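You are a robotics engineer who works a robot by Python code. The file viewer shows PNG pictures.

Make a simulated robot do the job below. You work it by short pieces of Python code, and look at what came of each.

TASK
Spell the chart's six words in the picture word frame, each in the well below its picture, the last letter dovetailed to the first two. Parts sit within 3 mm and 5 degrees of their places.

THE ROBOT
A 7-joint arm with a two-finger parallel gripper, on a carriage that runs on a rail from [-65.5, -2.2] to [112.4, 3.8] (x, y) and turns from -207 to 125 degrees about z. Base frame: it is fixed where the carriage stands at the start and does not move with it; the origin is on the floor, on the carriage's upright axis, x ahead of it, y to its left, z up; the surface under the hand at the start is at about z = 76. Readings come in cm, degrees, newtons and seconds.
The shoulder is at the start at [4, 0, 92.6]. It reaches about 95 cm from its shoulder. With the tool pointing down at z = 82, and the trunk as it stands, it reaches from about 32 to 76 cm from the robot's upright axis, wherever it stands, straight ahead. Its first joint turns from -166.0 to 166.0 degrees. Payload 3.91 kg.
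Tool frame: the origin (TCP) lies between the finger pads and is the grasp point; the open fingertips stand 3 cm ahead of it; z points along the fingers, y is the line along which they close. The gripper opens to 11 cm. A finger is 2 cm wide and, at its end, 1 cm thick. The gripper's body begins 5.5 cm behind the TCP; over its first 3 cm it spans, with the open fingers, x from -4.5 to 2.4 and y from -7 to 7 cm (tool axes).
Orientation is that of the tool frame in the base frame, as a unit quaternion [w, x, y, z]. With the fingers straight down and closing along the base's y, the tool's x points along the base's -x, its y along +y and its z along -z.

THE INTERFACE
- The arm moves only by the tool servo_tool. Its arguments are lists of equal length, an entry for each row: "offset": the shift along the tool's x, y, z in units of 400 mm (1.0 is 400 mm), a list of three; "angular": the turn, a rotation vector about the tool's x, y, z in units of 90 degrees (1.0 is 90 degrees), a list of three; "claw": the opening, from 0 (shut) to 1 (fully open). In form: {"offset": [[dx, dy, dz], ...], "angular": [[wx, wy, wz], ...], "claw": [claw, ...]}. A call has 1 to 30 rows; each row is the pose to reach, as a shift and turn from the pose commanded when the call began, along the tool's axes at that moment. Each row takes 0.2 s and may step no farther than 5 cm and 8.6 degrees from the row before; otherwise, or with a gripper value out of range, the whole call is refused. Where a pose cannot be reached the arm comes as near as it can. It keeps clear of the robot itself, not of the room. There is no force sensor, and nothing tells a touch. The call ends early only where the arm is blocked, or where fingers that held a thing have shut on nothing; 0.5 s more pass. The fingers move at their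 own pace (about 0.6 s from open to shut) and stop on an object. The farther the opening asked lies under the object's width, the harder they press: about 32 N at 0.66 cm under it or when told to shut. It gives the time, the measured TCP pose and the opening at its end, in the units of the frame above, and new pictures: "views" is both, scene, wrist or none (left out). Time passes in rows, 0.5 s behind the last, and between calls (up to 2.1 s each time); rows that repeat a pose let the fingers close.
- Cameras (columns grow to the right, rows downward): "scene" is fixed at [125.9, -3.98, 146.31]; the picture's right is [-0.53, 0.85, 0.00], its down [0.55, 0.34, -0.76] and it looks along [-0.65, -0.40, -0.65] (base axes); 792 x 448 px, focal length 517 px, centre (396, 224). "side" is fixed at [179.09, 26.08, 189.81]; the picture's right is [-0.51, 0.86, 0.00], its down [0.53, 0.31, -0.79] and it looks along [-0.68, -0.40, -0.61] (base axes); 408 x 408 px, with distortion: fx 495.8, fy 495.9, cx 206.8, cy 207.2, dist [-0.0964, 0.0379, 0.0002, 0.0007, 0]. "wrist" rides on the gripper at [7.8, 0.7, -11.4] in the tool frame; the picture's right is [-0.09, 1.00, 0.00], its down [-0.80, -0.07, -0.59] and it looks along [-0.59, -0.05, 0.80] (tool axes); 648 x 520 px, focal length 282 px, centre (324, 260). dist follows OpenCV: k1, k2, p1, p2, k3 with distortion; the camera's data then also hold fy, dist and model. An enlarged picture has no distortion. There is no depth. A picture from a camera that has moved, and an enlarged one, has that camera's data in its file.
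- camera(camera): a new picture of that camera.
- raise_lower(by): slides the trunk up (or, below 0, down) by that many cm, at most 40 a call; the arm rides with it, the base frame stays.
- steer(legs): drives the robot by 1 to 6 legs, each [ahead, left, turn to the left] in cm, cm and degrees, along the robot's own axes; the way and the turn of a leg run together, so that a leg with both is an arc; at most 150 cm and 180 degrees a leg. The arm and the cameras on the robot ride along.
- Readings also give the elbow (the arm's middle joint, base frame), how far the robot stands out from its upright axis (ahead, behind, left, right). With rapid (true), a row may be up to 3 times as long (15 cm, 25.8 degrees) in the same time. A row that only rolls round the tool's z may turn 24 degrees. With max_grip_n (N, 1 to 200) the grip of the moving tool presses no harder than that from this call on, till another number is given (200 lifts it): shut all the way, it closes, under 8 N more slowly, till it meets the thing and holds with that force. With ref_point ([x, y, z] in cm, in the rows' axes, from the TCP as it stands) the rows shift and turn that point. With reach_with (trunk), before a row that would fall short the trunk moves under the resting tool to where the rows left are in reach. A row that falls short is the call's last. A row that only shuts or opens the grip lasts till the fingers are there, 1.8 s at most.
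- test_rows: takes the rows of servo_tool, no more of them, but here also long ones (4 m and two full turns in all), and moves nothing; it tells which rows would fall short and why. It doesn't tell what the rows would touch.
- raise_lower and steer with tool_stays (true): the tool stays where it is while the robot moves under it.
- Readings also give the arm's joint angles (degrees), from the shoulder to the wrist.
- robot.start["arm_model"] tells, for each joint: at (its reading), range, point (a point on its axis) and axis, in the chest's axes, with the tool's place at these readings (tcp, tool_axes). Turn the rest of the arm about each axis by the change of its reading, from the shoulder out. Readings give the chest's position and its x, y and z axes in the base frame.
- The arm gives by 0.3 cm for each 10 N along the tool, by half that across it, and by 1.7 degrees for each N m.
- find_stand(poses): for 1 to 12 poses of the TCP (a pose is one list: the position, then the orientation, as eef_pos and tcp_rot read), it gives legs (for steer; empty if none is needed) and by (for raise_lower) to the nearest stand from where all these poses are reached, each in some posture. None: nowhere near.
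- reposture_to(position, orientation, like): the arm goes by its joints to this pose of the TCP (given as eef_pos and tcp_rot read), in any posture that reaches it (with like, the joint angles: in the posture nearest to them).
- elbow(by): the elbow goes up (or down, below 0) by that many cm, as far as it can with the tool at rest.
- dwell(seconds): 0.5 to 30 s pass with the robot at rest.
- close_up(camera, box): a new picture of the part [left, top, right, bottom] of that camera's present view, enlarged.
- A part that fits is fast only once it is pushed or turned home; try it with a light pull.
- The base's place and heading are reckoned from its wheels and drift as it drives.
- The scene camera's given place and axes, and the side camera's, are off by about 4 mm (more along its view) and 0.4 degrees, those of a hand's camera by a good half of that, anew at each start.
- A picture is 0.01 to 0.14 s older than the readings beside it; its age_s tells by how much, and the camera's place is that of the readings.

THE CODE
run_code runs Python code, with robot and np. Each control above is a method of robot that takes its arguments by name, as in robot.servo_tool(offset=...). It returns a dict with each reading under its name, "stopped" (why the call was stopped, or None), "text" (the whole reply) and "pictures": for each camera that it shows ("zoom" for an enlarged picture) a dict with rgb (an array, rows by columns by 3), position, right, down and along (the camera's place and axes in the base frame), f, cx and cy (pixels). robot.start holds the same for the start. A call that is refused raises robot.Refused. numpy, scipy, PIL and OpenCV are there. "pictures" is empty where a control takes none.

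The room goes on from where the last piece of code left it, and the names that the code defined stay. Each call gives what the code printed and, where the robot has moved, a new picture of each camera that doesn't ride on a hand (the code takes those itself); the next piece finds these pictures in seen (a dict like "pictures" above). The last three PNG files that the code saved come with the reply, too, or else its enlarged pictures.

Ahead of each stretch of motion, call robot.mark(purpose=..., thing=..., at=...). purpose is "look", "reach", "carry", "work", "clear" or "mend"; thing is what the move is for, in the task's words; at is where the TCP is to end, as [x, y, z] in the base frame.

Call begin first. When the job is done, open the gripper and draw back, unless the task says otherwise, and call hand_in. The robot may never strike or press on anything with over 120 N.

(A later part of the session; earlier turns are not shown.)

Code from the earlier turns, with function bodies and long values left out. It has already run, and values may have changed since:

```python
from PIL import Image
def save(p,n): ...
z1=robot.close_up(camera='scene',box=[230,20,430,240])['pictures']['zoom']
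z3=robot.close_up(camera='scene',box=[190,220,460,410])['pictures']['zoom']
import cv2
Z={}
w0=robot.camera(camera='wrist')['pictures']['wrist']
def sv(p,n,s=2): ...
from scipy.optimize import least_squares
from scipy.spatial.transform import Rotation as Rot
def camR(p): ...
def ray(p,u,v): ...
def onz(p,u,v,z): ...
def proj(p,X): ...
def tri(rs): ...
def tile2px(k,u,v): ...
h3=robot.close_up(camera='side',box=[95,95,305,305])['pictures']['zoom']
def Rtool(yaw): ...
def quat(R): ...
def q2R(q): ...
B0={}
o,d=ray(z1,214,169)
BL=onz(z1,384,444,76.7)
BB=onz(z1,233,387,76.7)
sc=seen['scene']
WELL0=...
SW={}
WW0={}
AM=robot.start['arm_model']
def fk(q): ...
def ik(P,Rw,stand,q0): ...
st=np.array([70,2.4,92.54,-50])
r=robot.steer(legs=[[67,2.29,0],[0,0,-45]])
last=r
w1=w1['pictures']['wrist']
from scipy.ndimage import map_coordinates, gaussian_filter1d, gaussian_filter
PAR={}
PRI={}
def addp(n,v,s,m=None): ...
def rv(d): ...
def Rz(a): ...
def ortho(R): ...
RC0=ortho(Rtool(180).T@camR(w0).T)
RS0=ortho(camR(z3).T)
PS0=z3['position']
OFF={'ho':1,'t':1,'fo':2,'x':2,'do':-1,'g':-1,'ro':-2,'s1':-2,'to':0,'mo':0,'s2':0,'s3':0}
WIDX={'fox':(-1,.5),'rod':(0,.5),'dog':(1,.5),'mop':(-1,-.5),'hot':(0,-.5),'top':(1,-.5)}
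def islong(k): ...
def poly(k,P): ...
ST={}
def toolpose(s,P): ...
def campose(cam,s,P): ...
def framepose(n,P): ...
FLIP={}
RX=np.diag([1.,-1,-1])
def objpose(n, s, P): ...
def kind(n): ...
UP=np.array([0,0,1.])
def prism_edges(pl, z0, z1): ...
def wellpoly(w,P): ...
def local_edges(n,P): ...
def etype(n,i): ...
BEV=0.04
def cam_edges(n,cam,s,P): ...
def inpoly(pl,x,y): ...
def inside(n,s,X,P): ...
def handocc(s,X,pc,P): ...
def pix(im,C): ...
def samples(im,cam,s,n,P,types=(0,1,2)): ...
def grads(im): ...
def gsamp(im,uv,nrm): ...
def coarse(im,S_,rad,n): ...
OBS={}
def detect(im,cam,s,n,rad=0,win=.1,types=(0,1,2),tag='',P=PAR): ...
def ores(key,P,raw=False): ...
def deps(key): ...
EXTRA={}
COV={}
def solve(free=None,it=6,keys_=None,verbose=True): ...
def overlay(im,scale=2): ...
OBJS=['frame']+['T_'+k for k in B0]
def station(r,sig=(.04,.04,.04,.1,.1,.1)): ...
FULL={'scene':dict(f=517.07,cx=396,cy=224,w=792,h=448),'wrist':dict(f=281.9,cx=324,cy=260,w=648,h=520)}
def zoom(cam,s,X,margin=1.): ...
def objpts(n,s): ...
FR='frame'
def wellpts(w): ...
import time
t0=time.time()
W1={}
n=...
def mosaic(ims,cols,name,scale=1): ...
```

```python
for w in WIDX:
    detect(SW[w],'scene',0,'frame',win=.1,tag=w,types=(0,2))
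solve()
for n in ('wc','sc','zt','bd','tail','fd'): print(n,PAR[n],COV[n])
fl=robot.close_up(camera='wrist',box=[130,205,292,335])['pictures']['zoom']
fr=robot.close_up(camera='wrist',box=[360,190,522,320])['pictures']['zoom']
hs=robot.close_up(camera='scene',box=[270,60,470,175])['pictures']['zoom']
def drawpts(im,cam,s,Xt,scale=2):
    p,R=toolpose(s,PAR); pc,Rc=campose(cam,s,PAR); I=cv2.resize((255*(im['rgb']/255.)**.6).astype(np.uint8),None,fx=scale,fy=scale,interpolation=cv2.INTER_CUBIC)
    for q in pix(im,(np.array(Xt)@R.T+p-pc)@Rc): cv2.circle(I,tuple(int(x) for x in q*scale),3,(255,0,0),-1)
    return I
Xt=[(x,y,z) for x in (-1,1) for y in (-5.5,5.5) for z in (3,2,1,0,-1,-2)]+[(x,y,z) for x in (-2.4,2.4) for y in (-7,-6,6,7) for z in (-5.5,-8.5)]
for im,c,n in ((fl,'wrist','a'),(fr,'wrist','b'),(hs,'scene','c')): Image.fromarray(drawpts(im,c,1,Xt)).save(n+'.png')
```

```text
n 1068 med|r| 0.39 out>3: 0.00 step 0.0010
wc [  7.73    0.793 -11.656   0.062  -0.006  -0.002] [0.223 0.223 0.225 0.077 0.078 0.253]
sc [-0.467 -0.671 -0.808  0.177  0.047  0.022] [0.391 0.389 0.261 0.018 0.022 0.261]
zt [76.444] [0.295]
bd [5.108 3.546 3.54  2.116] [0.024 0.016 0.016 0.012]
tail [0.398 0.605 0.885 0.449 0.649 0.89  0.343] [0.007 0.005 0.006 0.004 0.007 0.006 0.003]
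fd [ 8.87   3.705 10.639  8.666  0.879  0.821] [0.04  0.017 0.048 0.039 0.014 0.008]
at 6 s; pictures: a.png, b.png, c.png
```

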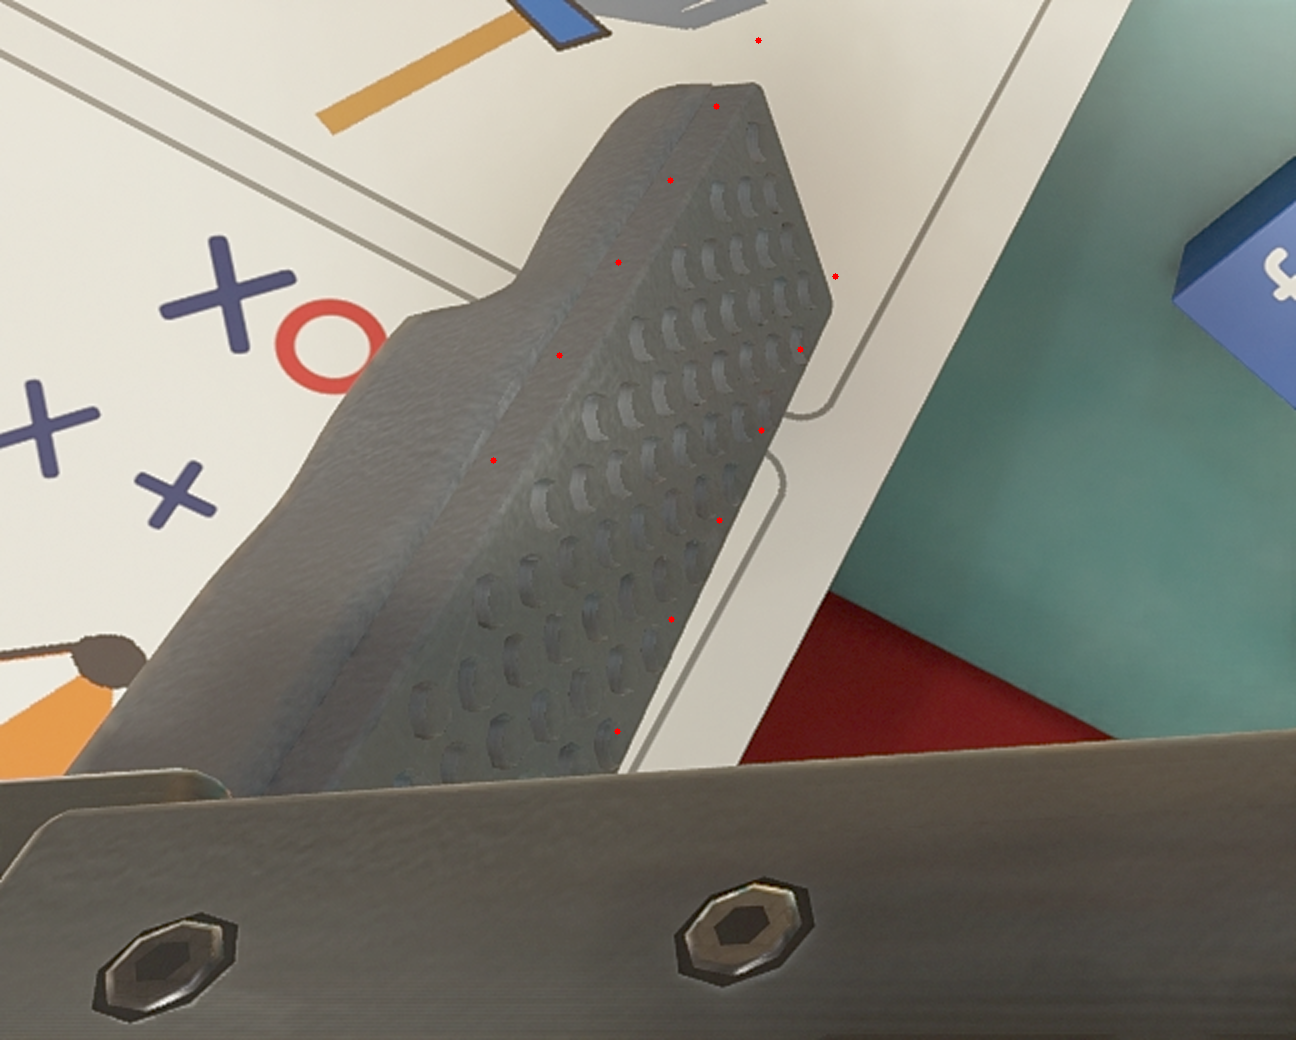

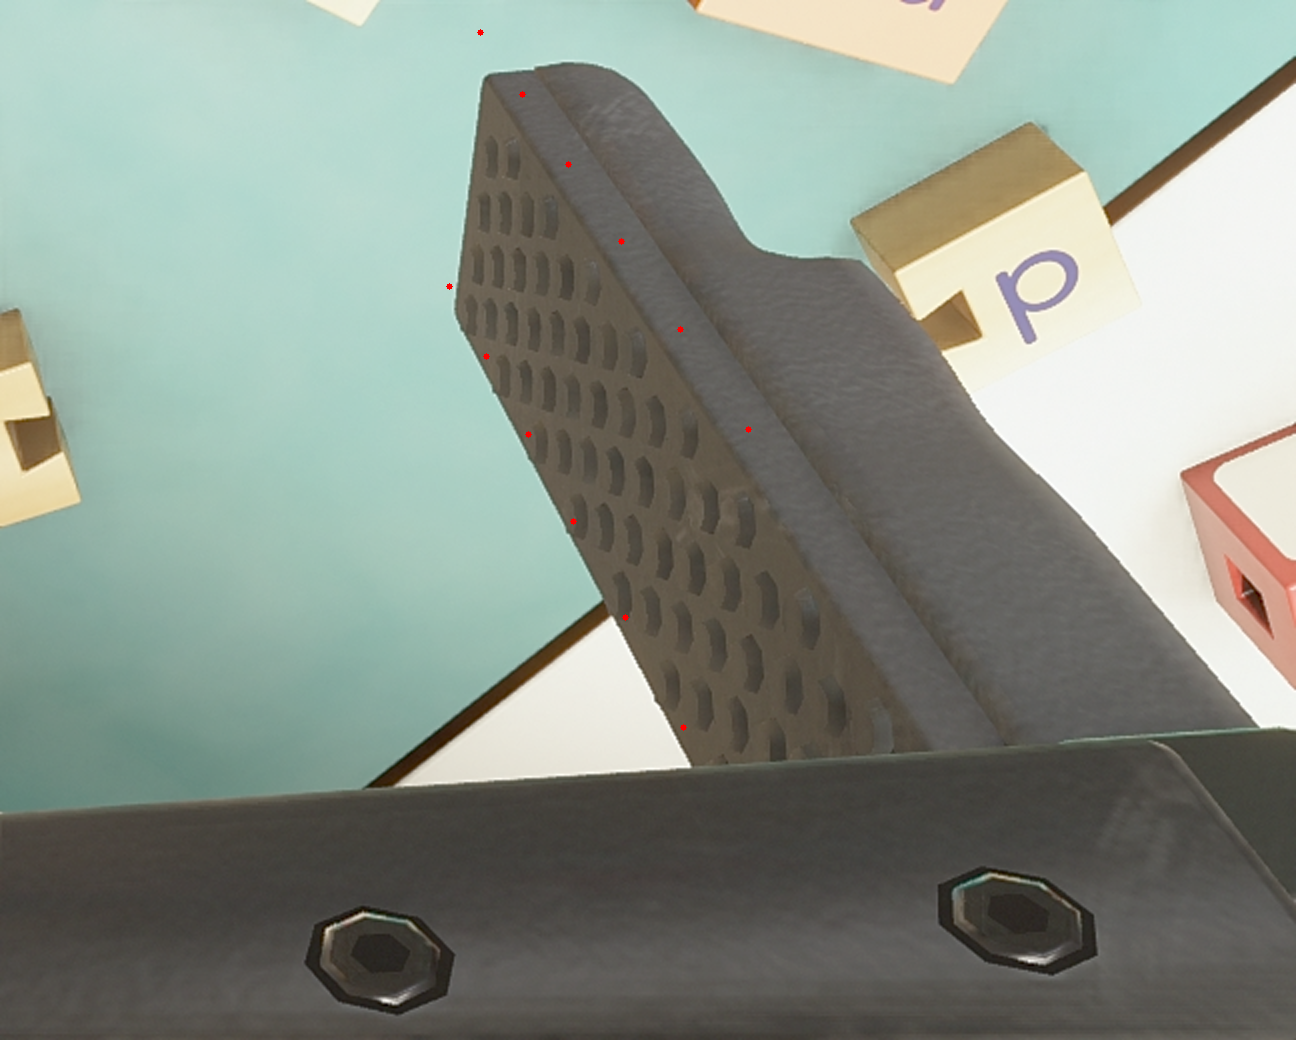

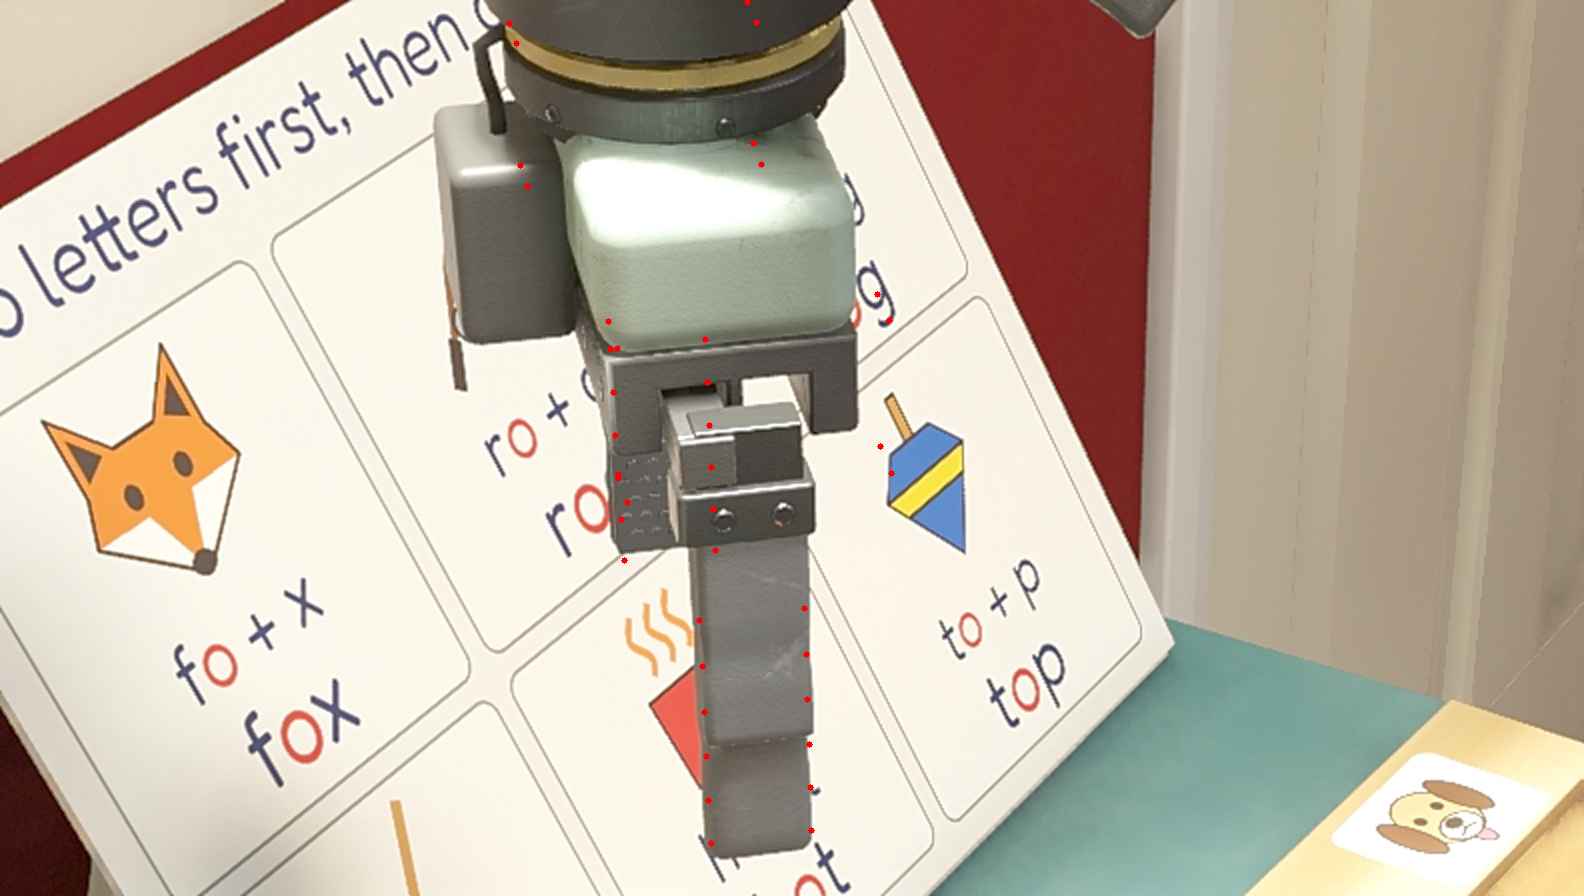

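```python
addp('fing',[.95,3.0,2.1,-6.4,2.6,4.7],[.05,.05,.2,1,1,1])
FOBS=[(fl,(760,82)),(fl,(833,308)),(fr,(484,74)),(fr,(454,314)),(fl,(165,965)),(fl,(743,930)),(fr,(380,958)),(fr,(1018,918))]
def fres(P):
    h,z,sx,sz,a,b=P['fing']; X=np.array([(h,-5.495,z),(-h,-5.495,z),(h,5.495,z),(-h,5.495,z),(sx,-b,sz),(sx,-a,sz),(sx,a,sz),(sx,b,sz)]); d=P['wc']
    C=(X-d[:3])@(rv(d[3:])@RC0)
    r=[(pix(im,c)-np.array(q)/2)/1.5 for (im,q),c in zip(FOBS,C)]
    p,R=toolpose(1,P); pc,Rc=campose('scene',1,P)
    r.append((pix(hs,(R@X[1]+p-pc)@Rc)-np.array([619,553])/2)/1.5)
    return np.concatenate(r)
EXTRA['fing']=(['wc','fing','st1','sc'],fres)
solve()
def show(*ns):
    for n in ns: print(n,PAR[n],'+-',COV.get(n))
show('wc','sc','zt','bd','tail','fd','fing','frame'); print(fres(PAR))
for k in B0: print(k,PAR['T_'+k])
def calim(im,cam,s):
    pc,Rc=campose(cam,s,PAR); return dict(im,position=pc,right=Rc[:,0],down=Rc[:,1],along=Rc[:,2])
cz1=calim(z1,'scene',0); cw1=calim(w1,'wrist',1); chs=calim(hs,'scene',1)
print('BL',tri([ray(chs,1175/2,644/2),ray(cw1,560/2,375/2)]))
# chart's side edge: plane from wrist view
o,d1=ray(cw1,560/2,375/2);_,d2=ray(calim(fl,'wrist',1),739/2,765/2); n=np.cross(d1,d2)
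o2,d=ray(cz1,214,169); print('TL',o2+d*((o-o2)@n)/(d@n))
# hand body corners in tool frame
p,R=toolpose(1,PAR)
for a,b in (((857,430),(1155,740)),):
    X,e=tri([ray(chs,a[0]/2,a[1]/2),ray(calim(fr,'wrist',1),b[0]/2,b[1]/2)]); print(R.T@(X-p),e)
```

```text
n 1068 med|r| 0.39 out>3: 0.00 step 0.0002
wc [  7.899   0.809 -11.456   0.05   -0.003   0.103] +- [0.026 0.027 0.056 0.064 0.077 0.088]
sc [-0.448 -0.617 -0.978  0.179  0.046 -0.079] +- [0.239 0.185 0.132 0.018 0.022 0.128]
zt [76.208] +- [0.144]
bd [5.113 3.549 3.543 2.118] +- [0.018 0.013 0.012 0.01 ]
tail [0.398 0.605 0.886 0.449 0.65  0.891 0.344] +- [0.007 0.005 0.005 0.004 0.006 0.006 0.002]
fd [ 8.879  3.709 10.649  8.674  0.881  0.821] +- [0.031 0.013 0.037 0.03  0.014 0.007]
fing [ 0.954  2.99   2.137 -6.138  2.546  4.638] +- [0.012 0.049 0.107 0.111 0.048 0.086]
frame [ 44.102 -37.567 178.796] +- [0.088 0.073 0.129]
[-0.249  0.167  0.235 -0.459 -0.168 -0.126  0.124  0.148  0.057  0.016 -0.04  -0.222 -0.023  0.01   0.062  0.192 -0.39  -0.151]
ho [ 82.932 -69.217 113.215]
fo [ 75.087 -61.778  80.678]
do [ 65.932 -41.18  -57.745]
to [ 66.506 -33.331  77.636]
mo [  88.044  -39.196 -155.74 ]
ro [  90.85   -30.953 -172.182]
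s1 [  68.701  -51.332 -151.743]
s2 [  83.245  -56.688 -118.851]
x [ 80.043 -44.458 -76.046]
t [ 74.61  -36.895   1.407]
g [ 80.209 -31.222   3.921]
s3 [ 95.78  -41.285  76.29 ]
BL (array([ 64.002, -42.005, 103.333]), [np.float64(3.5888712617511005), np.float64(3.5888712617511103)])
TL [ 69.334 -71.519 102.472]
[ 2.213  5.445 -5.379] [np.float64(0.019982955498307992), np.float64(0.019982955498333555)]
at 6 s; pictures: none, as the robot has not moved
```

```python
from scipy.spatial.transform import Slerp
from scipy.interpolate import BSpline
CMD=dict(p=toolpose(1,PAR)[0].copy(),R=Rtool(134.85),claw=1.0)
def send(Ps,Rs,Cs,**kw):
    global last
    off=[(CMD['R'].T@(p-CMD['p'])/40).tolist() for p in Ps]
    ang=[(np.degrees(Rot.from_matrix(CMD['R'].T@R).as_rotvec())/90).tolist() for R in Rs]
    if kw.pop('test',False): return robot.test_rows(offset=off,angular=ang,claw=[float(c) for c in Cs])
    r=robot.servo_tool(offset=off,angular=ang,claw=[float(c) for c in Cs],**kw); last=r
    CMD.update(p=np.array(Ps[-1],float),R=np.array(Rs[-1]),claw=float(Cs[-1]))
    e=np.degrees(Rot.from_matrix(q2R(r['tcp_rot'])@CMD['R'].T).as_rotvec())
    print('rows',len(Ps),'t',r['t'],'stopped',r['stopped'],'pos',r['eef_pos'],'err',np.array(r['eef_pos'])-CMD['p'],e,'gap',r['finger_gap'],'q',r['joint angles'],'chest',r['chest position'])
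    if r['stopped']: print(r['text'])
    return r
def plan(via,R1,claw=None,rot=(0,1),cl=(0,.6),vmax=4.2,wmax=8.3,nmin=3):
    pts=np.array([CMD['p']]+[np.array(v,float) for v in via]); k=min(2,len(pts)-1)
    kn=np.r_[[0]*k,np.linspace(0,1,len(pts)-k+1),[1]*k]; X=BSpline(kn,pts,k)(np.linspace(0,1,1500))
    ds=np.linalg.norm(np.diff(X,axis=0),axis=1)+1e-9; s=np.r_[0,np.cumsum(ds)]; u=s/s[-1]
    w=Rot.from_matrix(R1@CMD['R'].T).as_rotvec(); A=np.degrees(np.linalg.norm(w))
    f=np.clip((u-rot[0])/(rot[1]-rot[0]),0,1); f=.5*f+.5*f*f*(3-2*f)
    c=np.r_[0,np.cumsum(np.maximum(ds/vmax,np.diff(f)*A/wmax))]
    N=max(nmin,int(np.ceil(c[-1]))+2); sp=np.ones(N); sp[0]=.4; sp[-1]=.25
    if N>4: sp[1]=.8; sp[-2]=.6
    tt=np.cumsum(sp)/sp.sum()*c[-1]
    Ps=np.stack([np.interp(tt,c,X[:,i]) for i in range(3)],1); ff=np.interp(tt,c,f); uu=np.interp(tt,c,u)
    Rs=[Rot.from_rotvec(w*a).as_matrix()@CMD['R'] for a in ff]
    c1=CMD['claw'] if claw is None else claw
    return list(Ps),Rs,list(CMD['claw']+(c1-CMD['claw'])*np.clip((uu-cl[0])/(cl[1]-cl[0]),0,1))
def look_objs(s,names,cam='wrist',rad=.5):
    ims=[]
    for n in names:
        im=zoom(cam,s,objpts(n,s),.8)
        if im is None: continue
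        detect(im,cam,s,n,rad=rad,win=.1)
        if (cam,s,n,'') in OBS:
            if len(OBS[(cam,s,n,'')][0])<4: del OBS[(cam,s,n,'')]
            else: ims.append(im)
    return ims
def look_wells(s,ws,cam='wrist',rad=.5):
    ims=[]
    for w in ws:
        im=zoom(cam,s,wellpts(w),1.)
        if im is None: continue
        detect(im,cam,s,FR,rad=rad,win=.1,types=(0,),tag=w)
        if (cam,s,FR,w) in OBS: ims.append(im)
    return ims
b=PAR['T_to']; tgt=[b[0],b[1],84.0]
robot.mark(purpose='reach',thing='"to" block',at=[float(b[0]),float(b[1]),80.3])
send(*plan([[b[0],b[1],92],tgt],Rtool(b[2]),claw=.5,rot=(0,.85)))
s=station(last)
ims=look_objs(s,['T_to','T_do','T_t','T_g','T_x'])+look_wells(s,['mop','fox'])
solve(); show('wc','sc','zt','bd','tail','fd','frame','T_to','st%d'%s)
mosaic(ims[:1],1,'a.png',2); mosaic(ims[1:],3,'b.png',.8)
```

```text
rows 10 t 7.9 stopped None pos [66.53, -33.36, 83.93] err [ 0.024 -0.029 -0.07 ] [ 0.161 -0.017  0.185] gap 5.59 q [60.4, 5.6, 10.8, 135.5, -1.6, 39.2, 8.7] chest [66.56, 2.2, 92.62]
n 1216 med|r| 0.41 out>3: 0.00 step 0.0012
wc [  7.917   0.806 -11.469   0.025  -0.034   0.106] +- [0.023 0.024 0.056 0.054 0.064 0.082]
sc [ 0.096 -0.192 -0.722  0.179  0.054 -0.042] +- [0.127 0.125 0.102 0.017 0.021 0.101]
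zt [75.832] +- [0.081]
bd [5.158 3.583 3.578 2.142] +- [0.01  0.007 0.007 0.008]
tail [0.401 0.611 0.895 0.453 0.655 0.898 0.348] +- [0.007 0.004 0.004 0.003 0.005 0.004 0.002]
fd [ 8.963  3.743 10.75   8.754  0.896  0.829] +- [0.017 0.008 0.02  0.016 0.013 0.007]
frame [ 43.911 -37.496 178.837] +- [0.054 0.054 0.102]
T_to [ 66.516 -33.217  77.612] +- [0.034 0.033 0.126]
st2 [-0.003 -0.039  0.035 -0.095 -0.074 -0.059] +- [0.032 0.032 0.034 0.069 0.059 0.068]
at 8 s; pictures: scene, side, a.png, b.png
```

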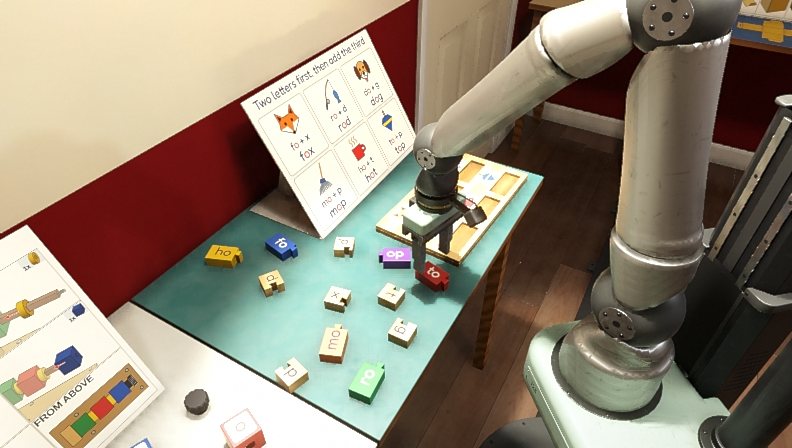

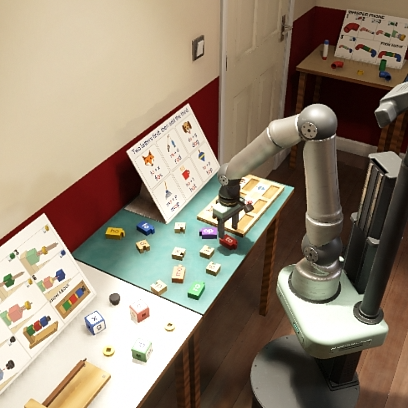

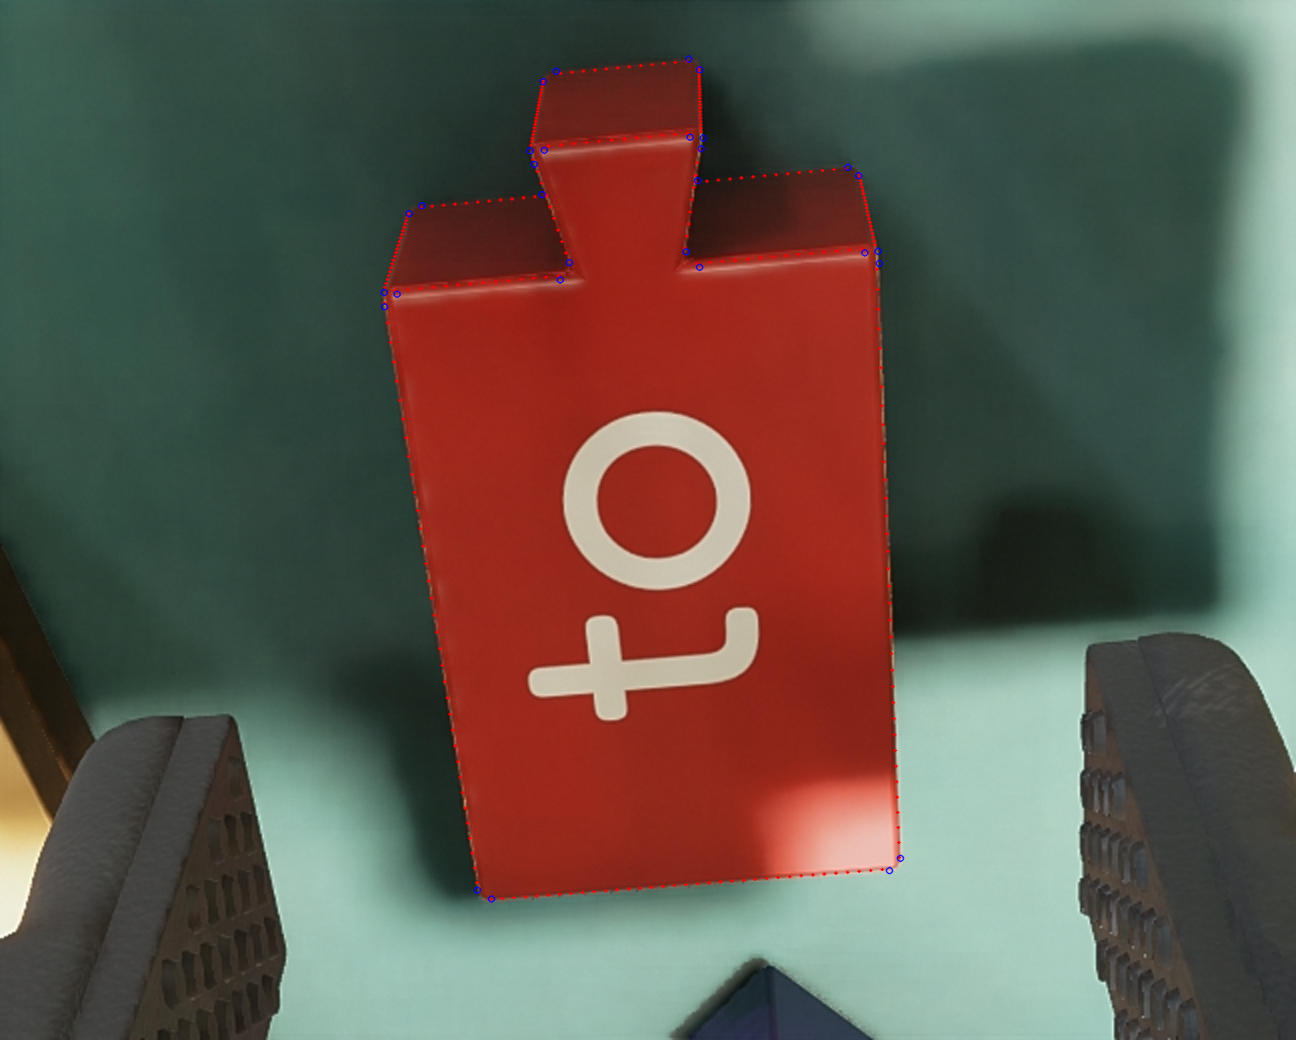

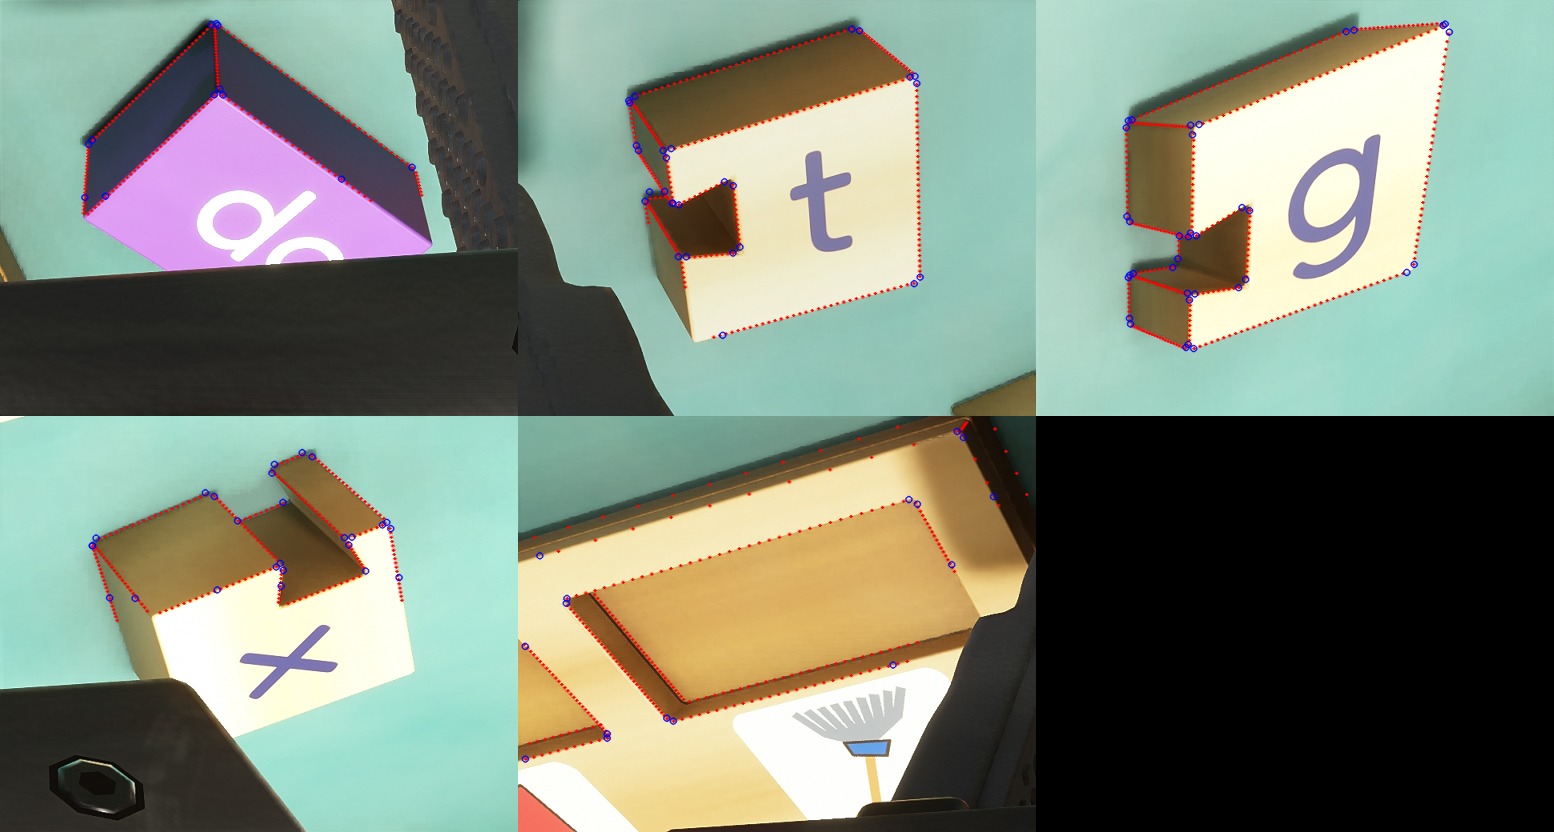

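```python
def grasp_pose(k,flip=0,dx=None):
    b=PAR['T_'+k]; dx=(.15 if islong(k) else .12) if dx is None else dx
    return np.array([b[0],b[1],PAR['zt'][0]+PAR['bd'][3]-1.0+3.0])+Rz(b[2])@[dx,0,0], Rtool(b[2]+flip)
def close_and_measure(k,flip,Ps,Rs,Cs):
    send(Ps+[Ps[-1]]*2,Rs+[Rs[-1]]*2,Cs+[Cs[-1],0.],max_grip_n=25)
    n='H_'+k; OBJS.remove('T_'+k); OBJS.append(n); FLIP[n]=flip
    s=station(last); p,R=toolpose(s,PAR); po,Ro=objpose('T_'+k,s,PAR); v=R.T@(po-p)
    addp(n,[v[0],0,v[2],0,0,0],[.15,.1,.06,.4,.6,.4])
    return s,n
g,Rg=grasp_pose('to')
s,n=close_and_measure('to',0,*plan([g],Rg))
ims=look_objs(s,[n,'T_t','T_g'],rad=.3)+look_wells(s,['mop'],rad=.3)+look_objs(s,[n],cam='scene',rad=.3)
solve(); show('wc','zt','bd','fd','frame',n,'st%d'%s)
mosaic(ims[:1],1,'a.png',2); mosaic(ims[1:],2,'b.png',.8)
```

```text
rows 5 t 9.8 stopped None pos [66.79, -33.15, 79.98] err [ 0.242 -0.079  0.005] [ 0.161 -0.017  0.209] gap 3.5 q [59.3, 10.8, 10.0, 137.9, -3.5, 31.7, 10.6] chest [66.56, 2.2, 92.61]
n 1358 med|r| 0.42 out>3: 0.00 step 0.0016
wc [  7.909   0.804 -11.459   0.013  -0.026   0.126] +- [0.022 0.022 0.044 0.048 0.058 0.078]
zt [75.813] +- [0.054]
bd [5.16  3.584 3.58  2.143] +- [0.009 0.006 0.006 0.007]
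fd [ 8.965  3.744 10.755  8.756  0.897  0.828] +- [0.014 0.006 0.017 0.013 0.013 0.007]
frame [ 43.954 -37.5   178.824] +- [0.045 0.048 0.092]
H_to [-0.107  0.001  4.14   0.021  0.176  0.174] +- [0.02  0.013 0.043 0.211 0.176 0.124]
st3 [-0.088  0.006 -0.002  0.021 -0.053 -0.061] +- [0.025 0.025 0.028 0.074 0.055 0.058]
at 10 s; pictures: scene, side, a.png, b.png
```

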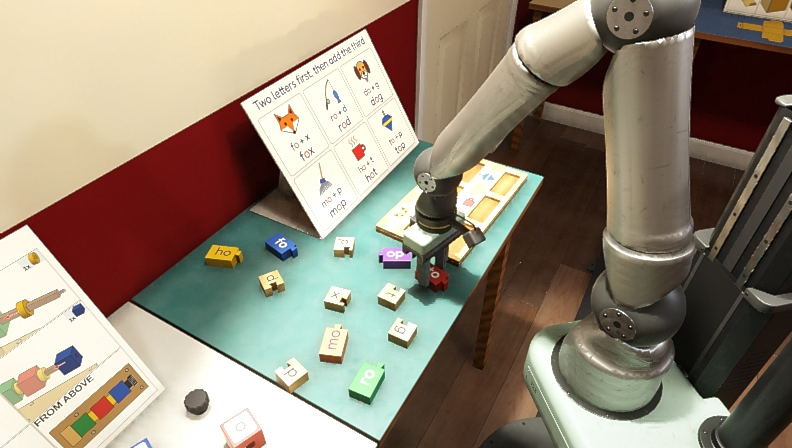

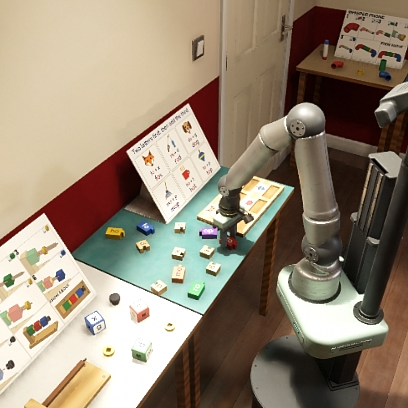

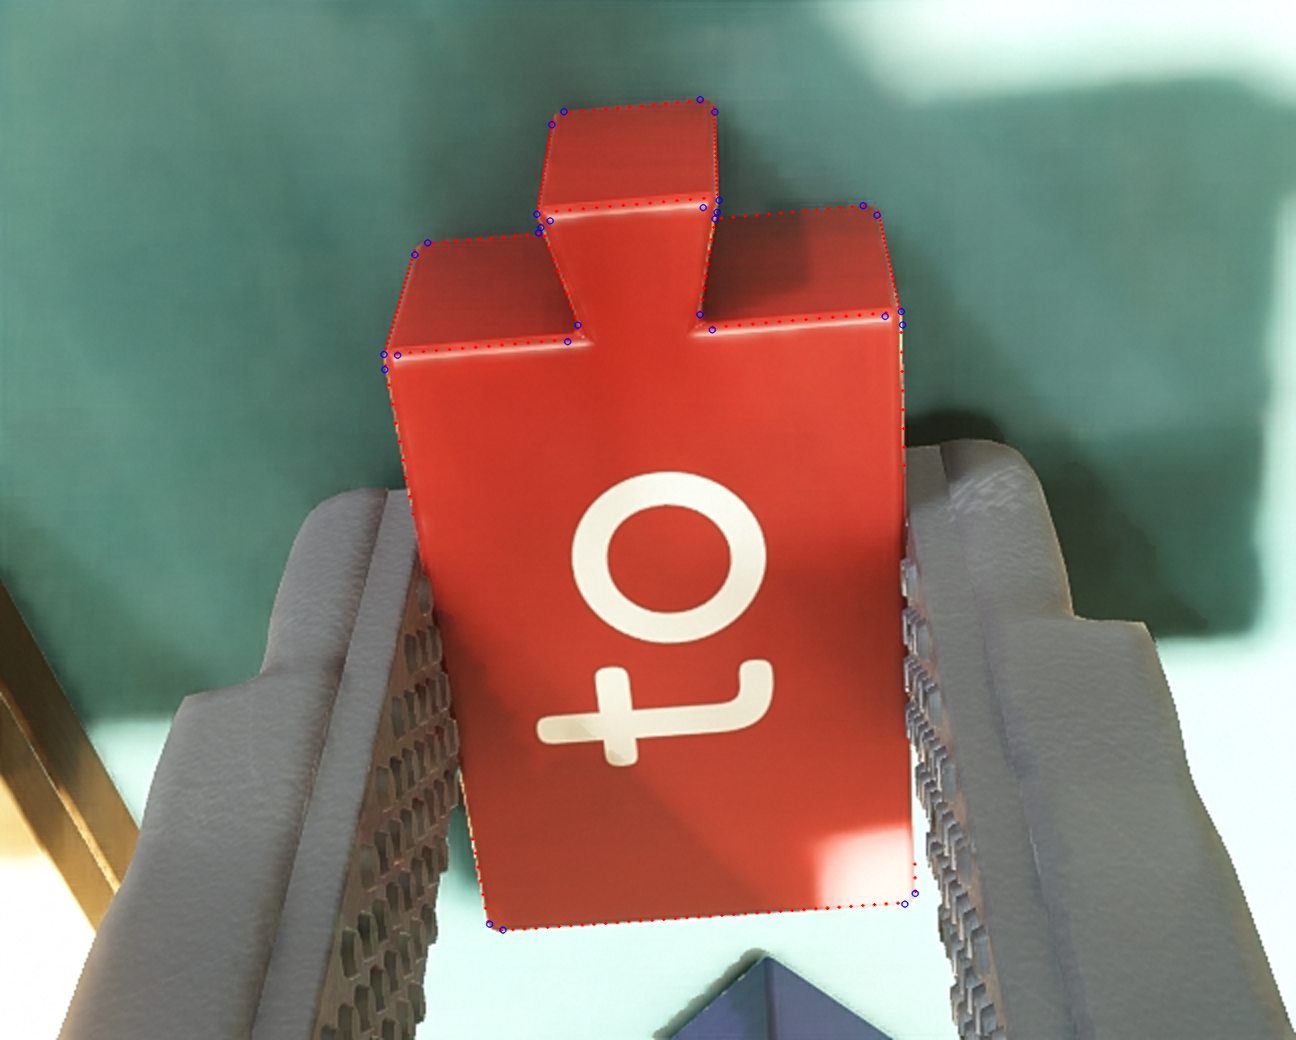

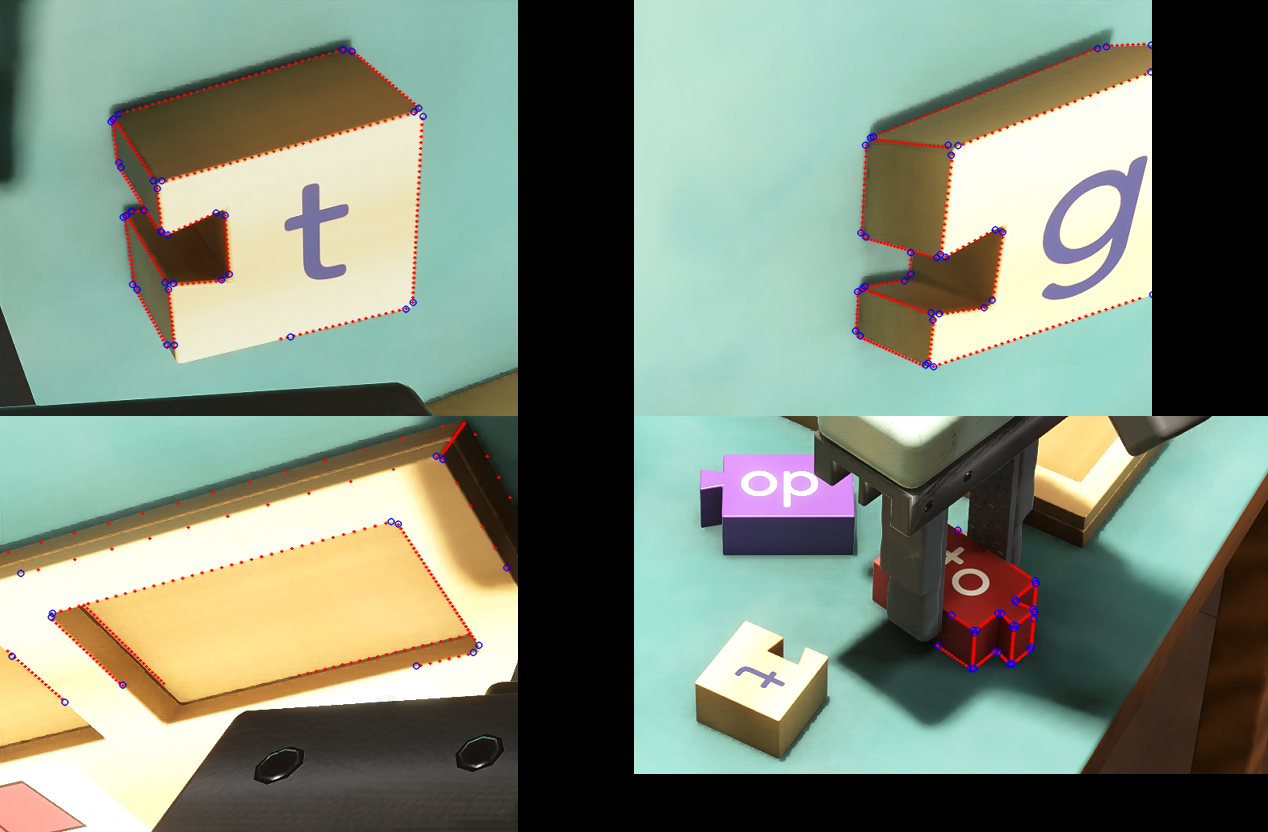

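```python
def fkw(r):
    p,R,_=fk(r['joint angles']); A=np.array(r['chest axes']).T; return A@p+r['chest position'],A@R
def fkrep(ss):
    for s_ in ss:
        p,R=fkw(ST[s_]['r']); pv,Rv=toolpose(s_,PAR)
        print(s_,'read-fk',ST[s_]['p']-p,'vis-fk',pv-p,np.degrees(Rot.from_matrix(Rv@R.T).as_rotvec()))
fkrep(range(4))
WORD={'to':'top','s3':'top','mo':'mop','s2':'mop','ho':'hot','t':'hot','fo':'fox','x':'fox','do':'dog','g':'dog','ro':'rod','s1':'rod'}
def seat(k):
    w=WORD[k]; i,j=WIDX[w]; L,W_,px,py,h,d=PAR['fd']; a,b=PAR['bd'][:2]; gap=(L-a-b)/3; po,Ro=framepose(FR,PAR)
    x=-L/2+gap+a/2 if islong(k) else L/2-gap-b/2
    return po+Ro@[i*px+x,j*py,h],Ro
def tool_for(n,pb,Rb):
    v=PAR[n]; Rh=rv(v[3:])@RX@Rz(FLIP[n]); R=Rb@Rh.T; return pb-R@v[:3],R
def relerr(n,s):
    pb,Rb=seat(kind(n)); po,Ro=objpose(n,s,PAR); return np.r_[Rb.T@(po-pb),np.degrees(Rot.from_matrix(Rb.T@Ro).as_rotvec())]
pb,Rb=seat('to'); pt,Rt=tool_for('H_to',pb,Rb)
robot.mark(purpose='carry',thing='"to" block',at=pt.tolist())
hov=pt+UP*(PAR['fd'][5]+.5); c=CMD['p']
send(*plan([[c[0],c[1],85.5],[c[0]-6,c[1],85.5],[hov[0]+5,hov[1],85.5],[hov[0],hov[1],85.5],hov],Rt,rot=(.08,.92)))
s=station(last,(.06,.06,.06,.1,.1,.1))
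ims=look_objs(s,['H_to'],rad=.2)+look_wells(s,['top','dog'],rad=.4)+look_objs(s,['H_to'],cam='scene',rad=.4)
solve(); show('wc','zt','bd','fd','frame','H_to','st%d'%s); print('rel',relerr('H_to',s)); fkrep([s]); print('vis-cmd',toolpose(s,PAR)[0]-CMD['p'])
mosaic(ims[1:2],1,'a.png',2); mosaic(ims[:1]+ims[2:],2,'b.png',1)
```

```text
0 read-fk [ 0.192 -0.031 -0.005] vis-fk [ 0.191 -0.181 -0.011] [ 0.004 -0.043  0.063]
1 read-fk [ 0.058 -0.002 -0.046] vis-fk [ 0.096  0.032 -0.068] [0.01  0.024 0.022]
2 read-fk [ 0.083  0.07  -0.048] vis-fk [ 0.132  0.03  -0.016] [-0.132 -0.029 -0.016]
3 read-fk [ 0.266  0.032 -0.039] vis-fk [ 0.178  0.039 -0.041] [-0.009 -0.027 -0.04 ]
rows 16 t 13.6 stopped None pos [35.13, -33.05, 82.28] err [ 0.13  -0.111  0.102] [-0.133  0.177  0.314] gap 3.48 q [98.5, 24.6, 8.4, 110.9, -4.7, 44.8, -131.9] chest [66.56, 2.2, 92.62]
n 1428 med|r| 0.42 out>3: 0.01 step 0.0013
wc [  7.897   0.796 -11.469   0.003   0.012   0.101] +- [0.021 0.02  0.043 0.045 0.055 0.068]
zt [75.798] +- [0.049]
bd [5.167 3.588 3.584 2.144] +- [0.007 0.005 0.005 0.006]
fd [ 8.977  3.748 10.768  8.765  0.9    0.829] +- [0.011 0.005 0.013 0.01  0.013 0.007]
frame [ 43.914 -37.534 178.883] +- [0.032 0.034 0.071]
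H_to [-0.122  0.003  4.151 -0.121 -0.159  0.157] +- [0.017 0.011 0.041 0.156 0.123 0.094]
st4 [ 0.07   0.012 -0.094  0.033  0.066 -0.078] +- [0.044 0.041 0.027 0.066 0.082 0.06 ]
rel [-0.254  0.059  1.338 -0.038  0.094  0.194]
4 read-fk [ 0.027 -0.04   0.037] vis-fk [ 0.097 -0.028 -0.057] [ 0.066  0.17  -0.04 ]
vis-cmd [ 0.2   -0.098  0.008]
at 14 s; pictures: scene, side, a.png, b.png
```

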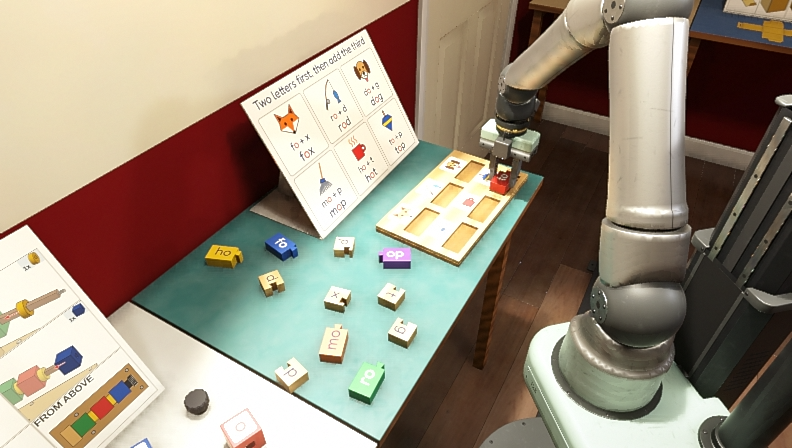

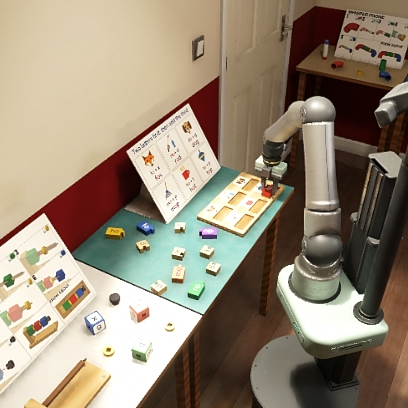

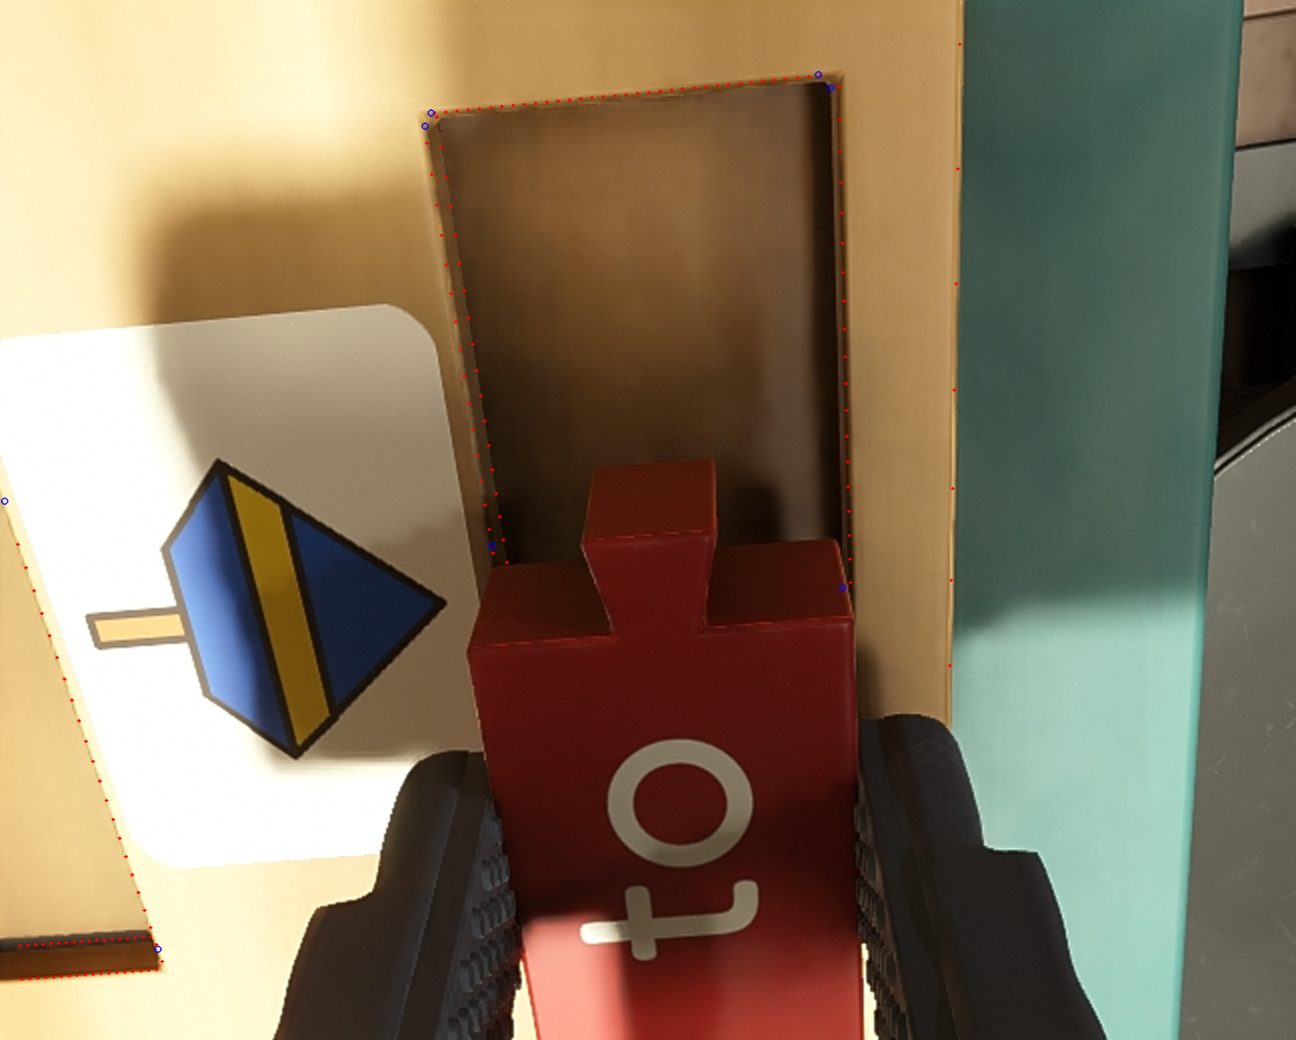

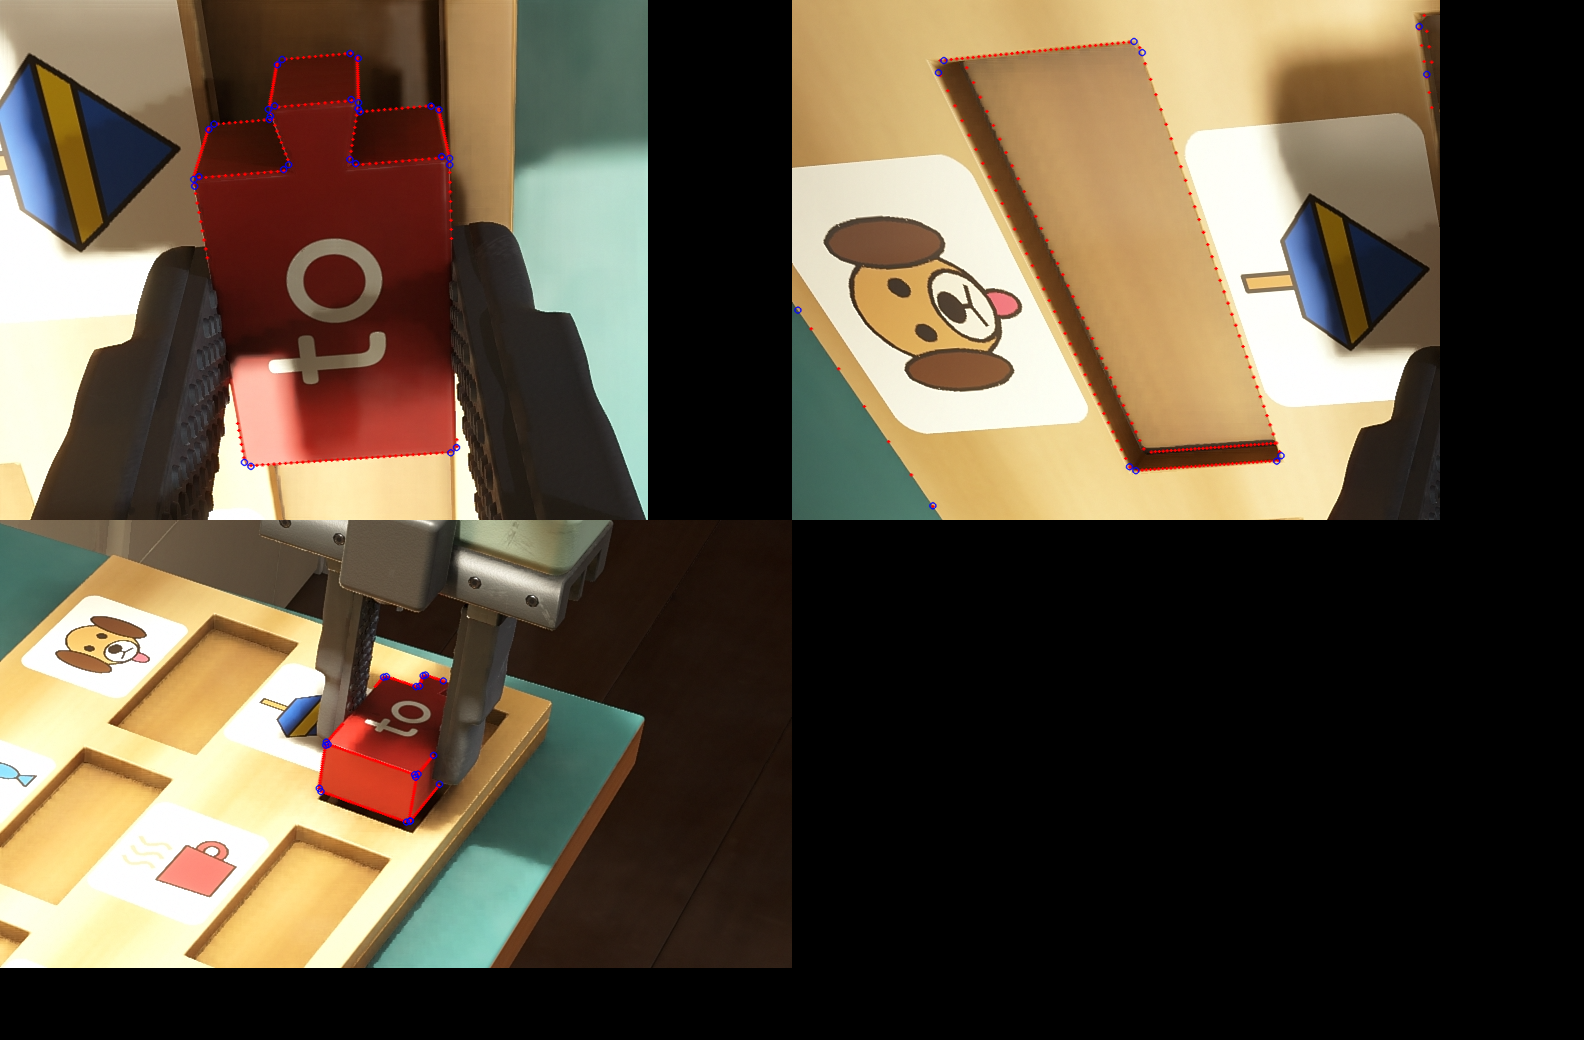

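```python
def corrected(n,s,dz,dx=0,dy=0):
    pb,Rb=seat(kind(n)); pt,Rt=tool_for(n,pb+Rb@[dx,dy,dz],Rb); p,R=toolpose(s,PAR)
    return CMD['p']+pt-p, ortho(Rt@R.T@CMD['R'])
NB={'top':['top','dog','hot'],'dog':['dog','top','rod'],'hot':['hot','rod','top','mop'],'rod':['rod','hot','dog','fox'],'mop':['mop','fox','hot'],'fox':['fox','mop','rod']}
def measure(n,rad=.3,full=False):
    s=station(last,(.07,.07,.07,.1,.1,.1)); w=WORD[kind(n)]
    placed=[m for m in OBJS if m[0]=='W' and WORD[kind(m)] in NB[w]]
    ims=look_wells(s,NB[w][:1],rad=rad)+look_objs(s,[n],rad=.2)+look_objs(s,[n],cam='scene',rad=rad)+look_wells(s,NB[w][1:],rad=rad)+look_objs(s,placed,rad=rad)
    solve(None if full else [n,'st%d'%s]+placed)
    for key in [k for k in OBS if k[1]==s]:
        detect(OBS[key][1],key[0],s,key[2],win=.06,tag=key[3],types=(0,) if key[2].startswith('frame') else (0,1,2))
    solve(None if full else [n,'st%d'%s]+placed)
    print('rel',relerr(n,s),'| vis-cmd',toolpose(s,PAR)[0]-CMD['p'],'| hand',PAR[n],'| st',PAR['st%d'%s])
    return s,ims
p1,R1=corrected('H_to',s,PAR['fd'][5]+.12,dx=.03)
c=CMD['p']
send([np.r_[p1[:2],p1[2]+.15],p1],[R1]*2,[0,0])
s,ims=measure('H_to',full=True); fkrep([s])
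mosaic(ims[:4],2,'b.png',1)
```

```text
rows 2 t 14.4 stopped None pos [34.87, -32.92, 81.85] err [ 0.147 -0.048  0.061] [-0.097 -0.146 -0.065] gap 3.48 q [98.6, 25.2, 8.1, 110.7, -4.7, 44.4, -131.7] chest [66.57, 2.21, 92.62]
n 1506 med|r| 0.42 out>3: 0.01 step 0.0014
n 1506 med|r| 0.41 out>3: 0.01 step 0.0010
rel [ 0.062  0.023  0.935 -0.051  0.34  -0.269] | vis-cmd [ 0.153 -0.102 -0.007] | hand [-0.116  0.004  4.146 -0.142 -0.173  0.182] | st [ 0.007 -0.054 -0.067  0.023  0.063  0.026]
5 read-fk [ 0.102 -0.023  0.013] vis-fk [ 0.109 -0.077 -0.054] [ 0.028 -0.07   0.077]
at 14 s; pictures: scene, side, b.png
```

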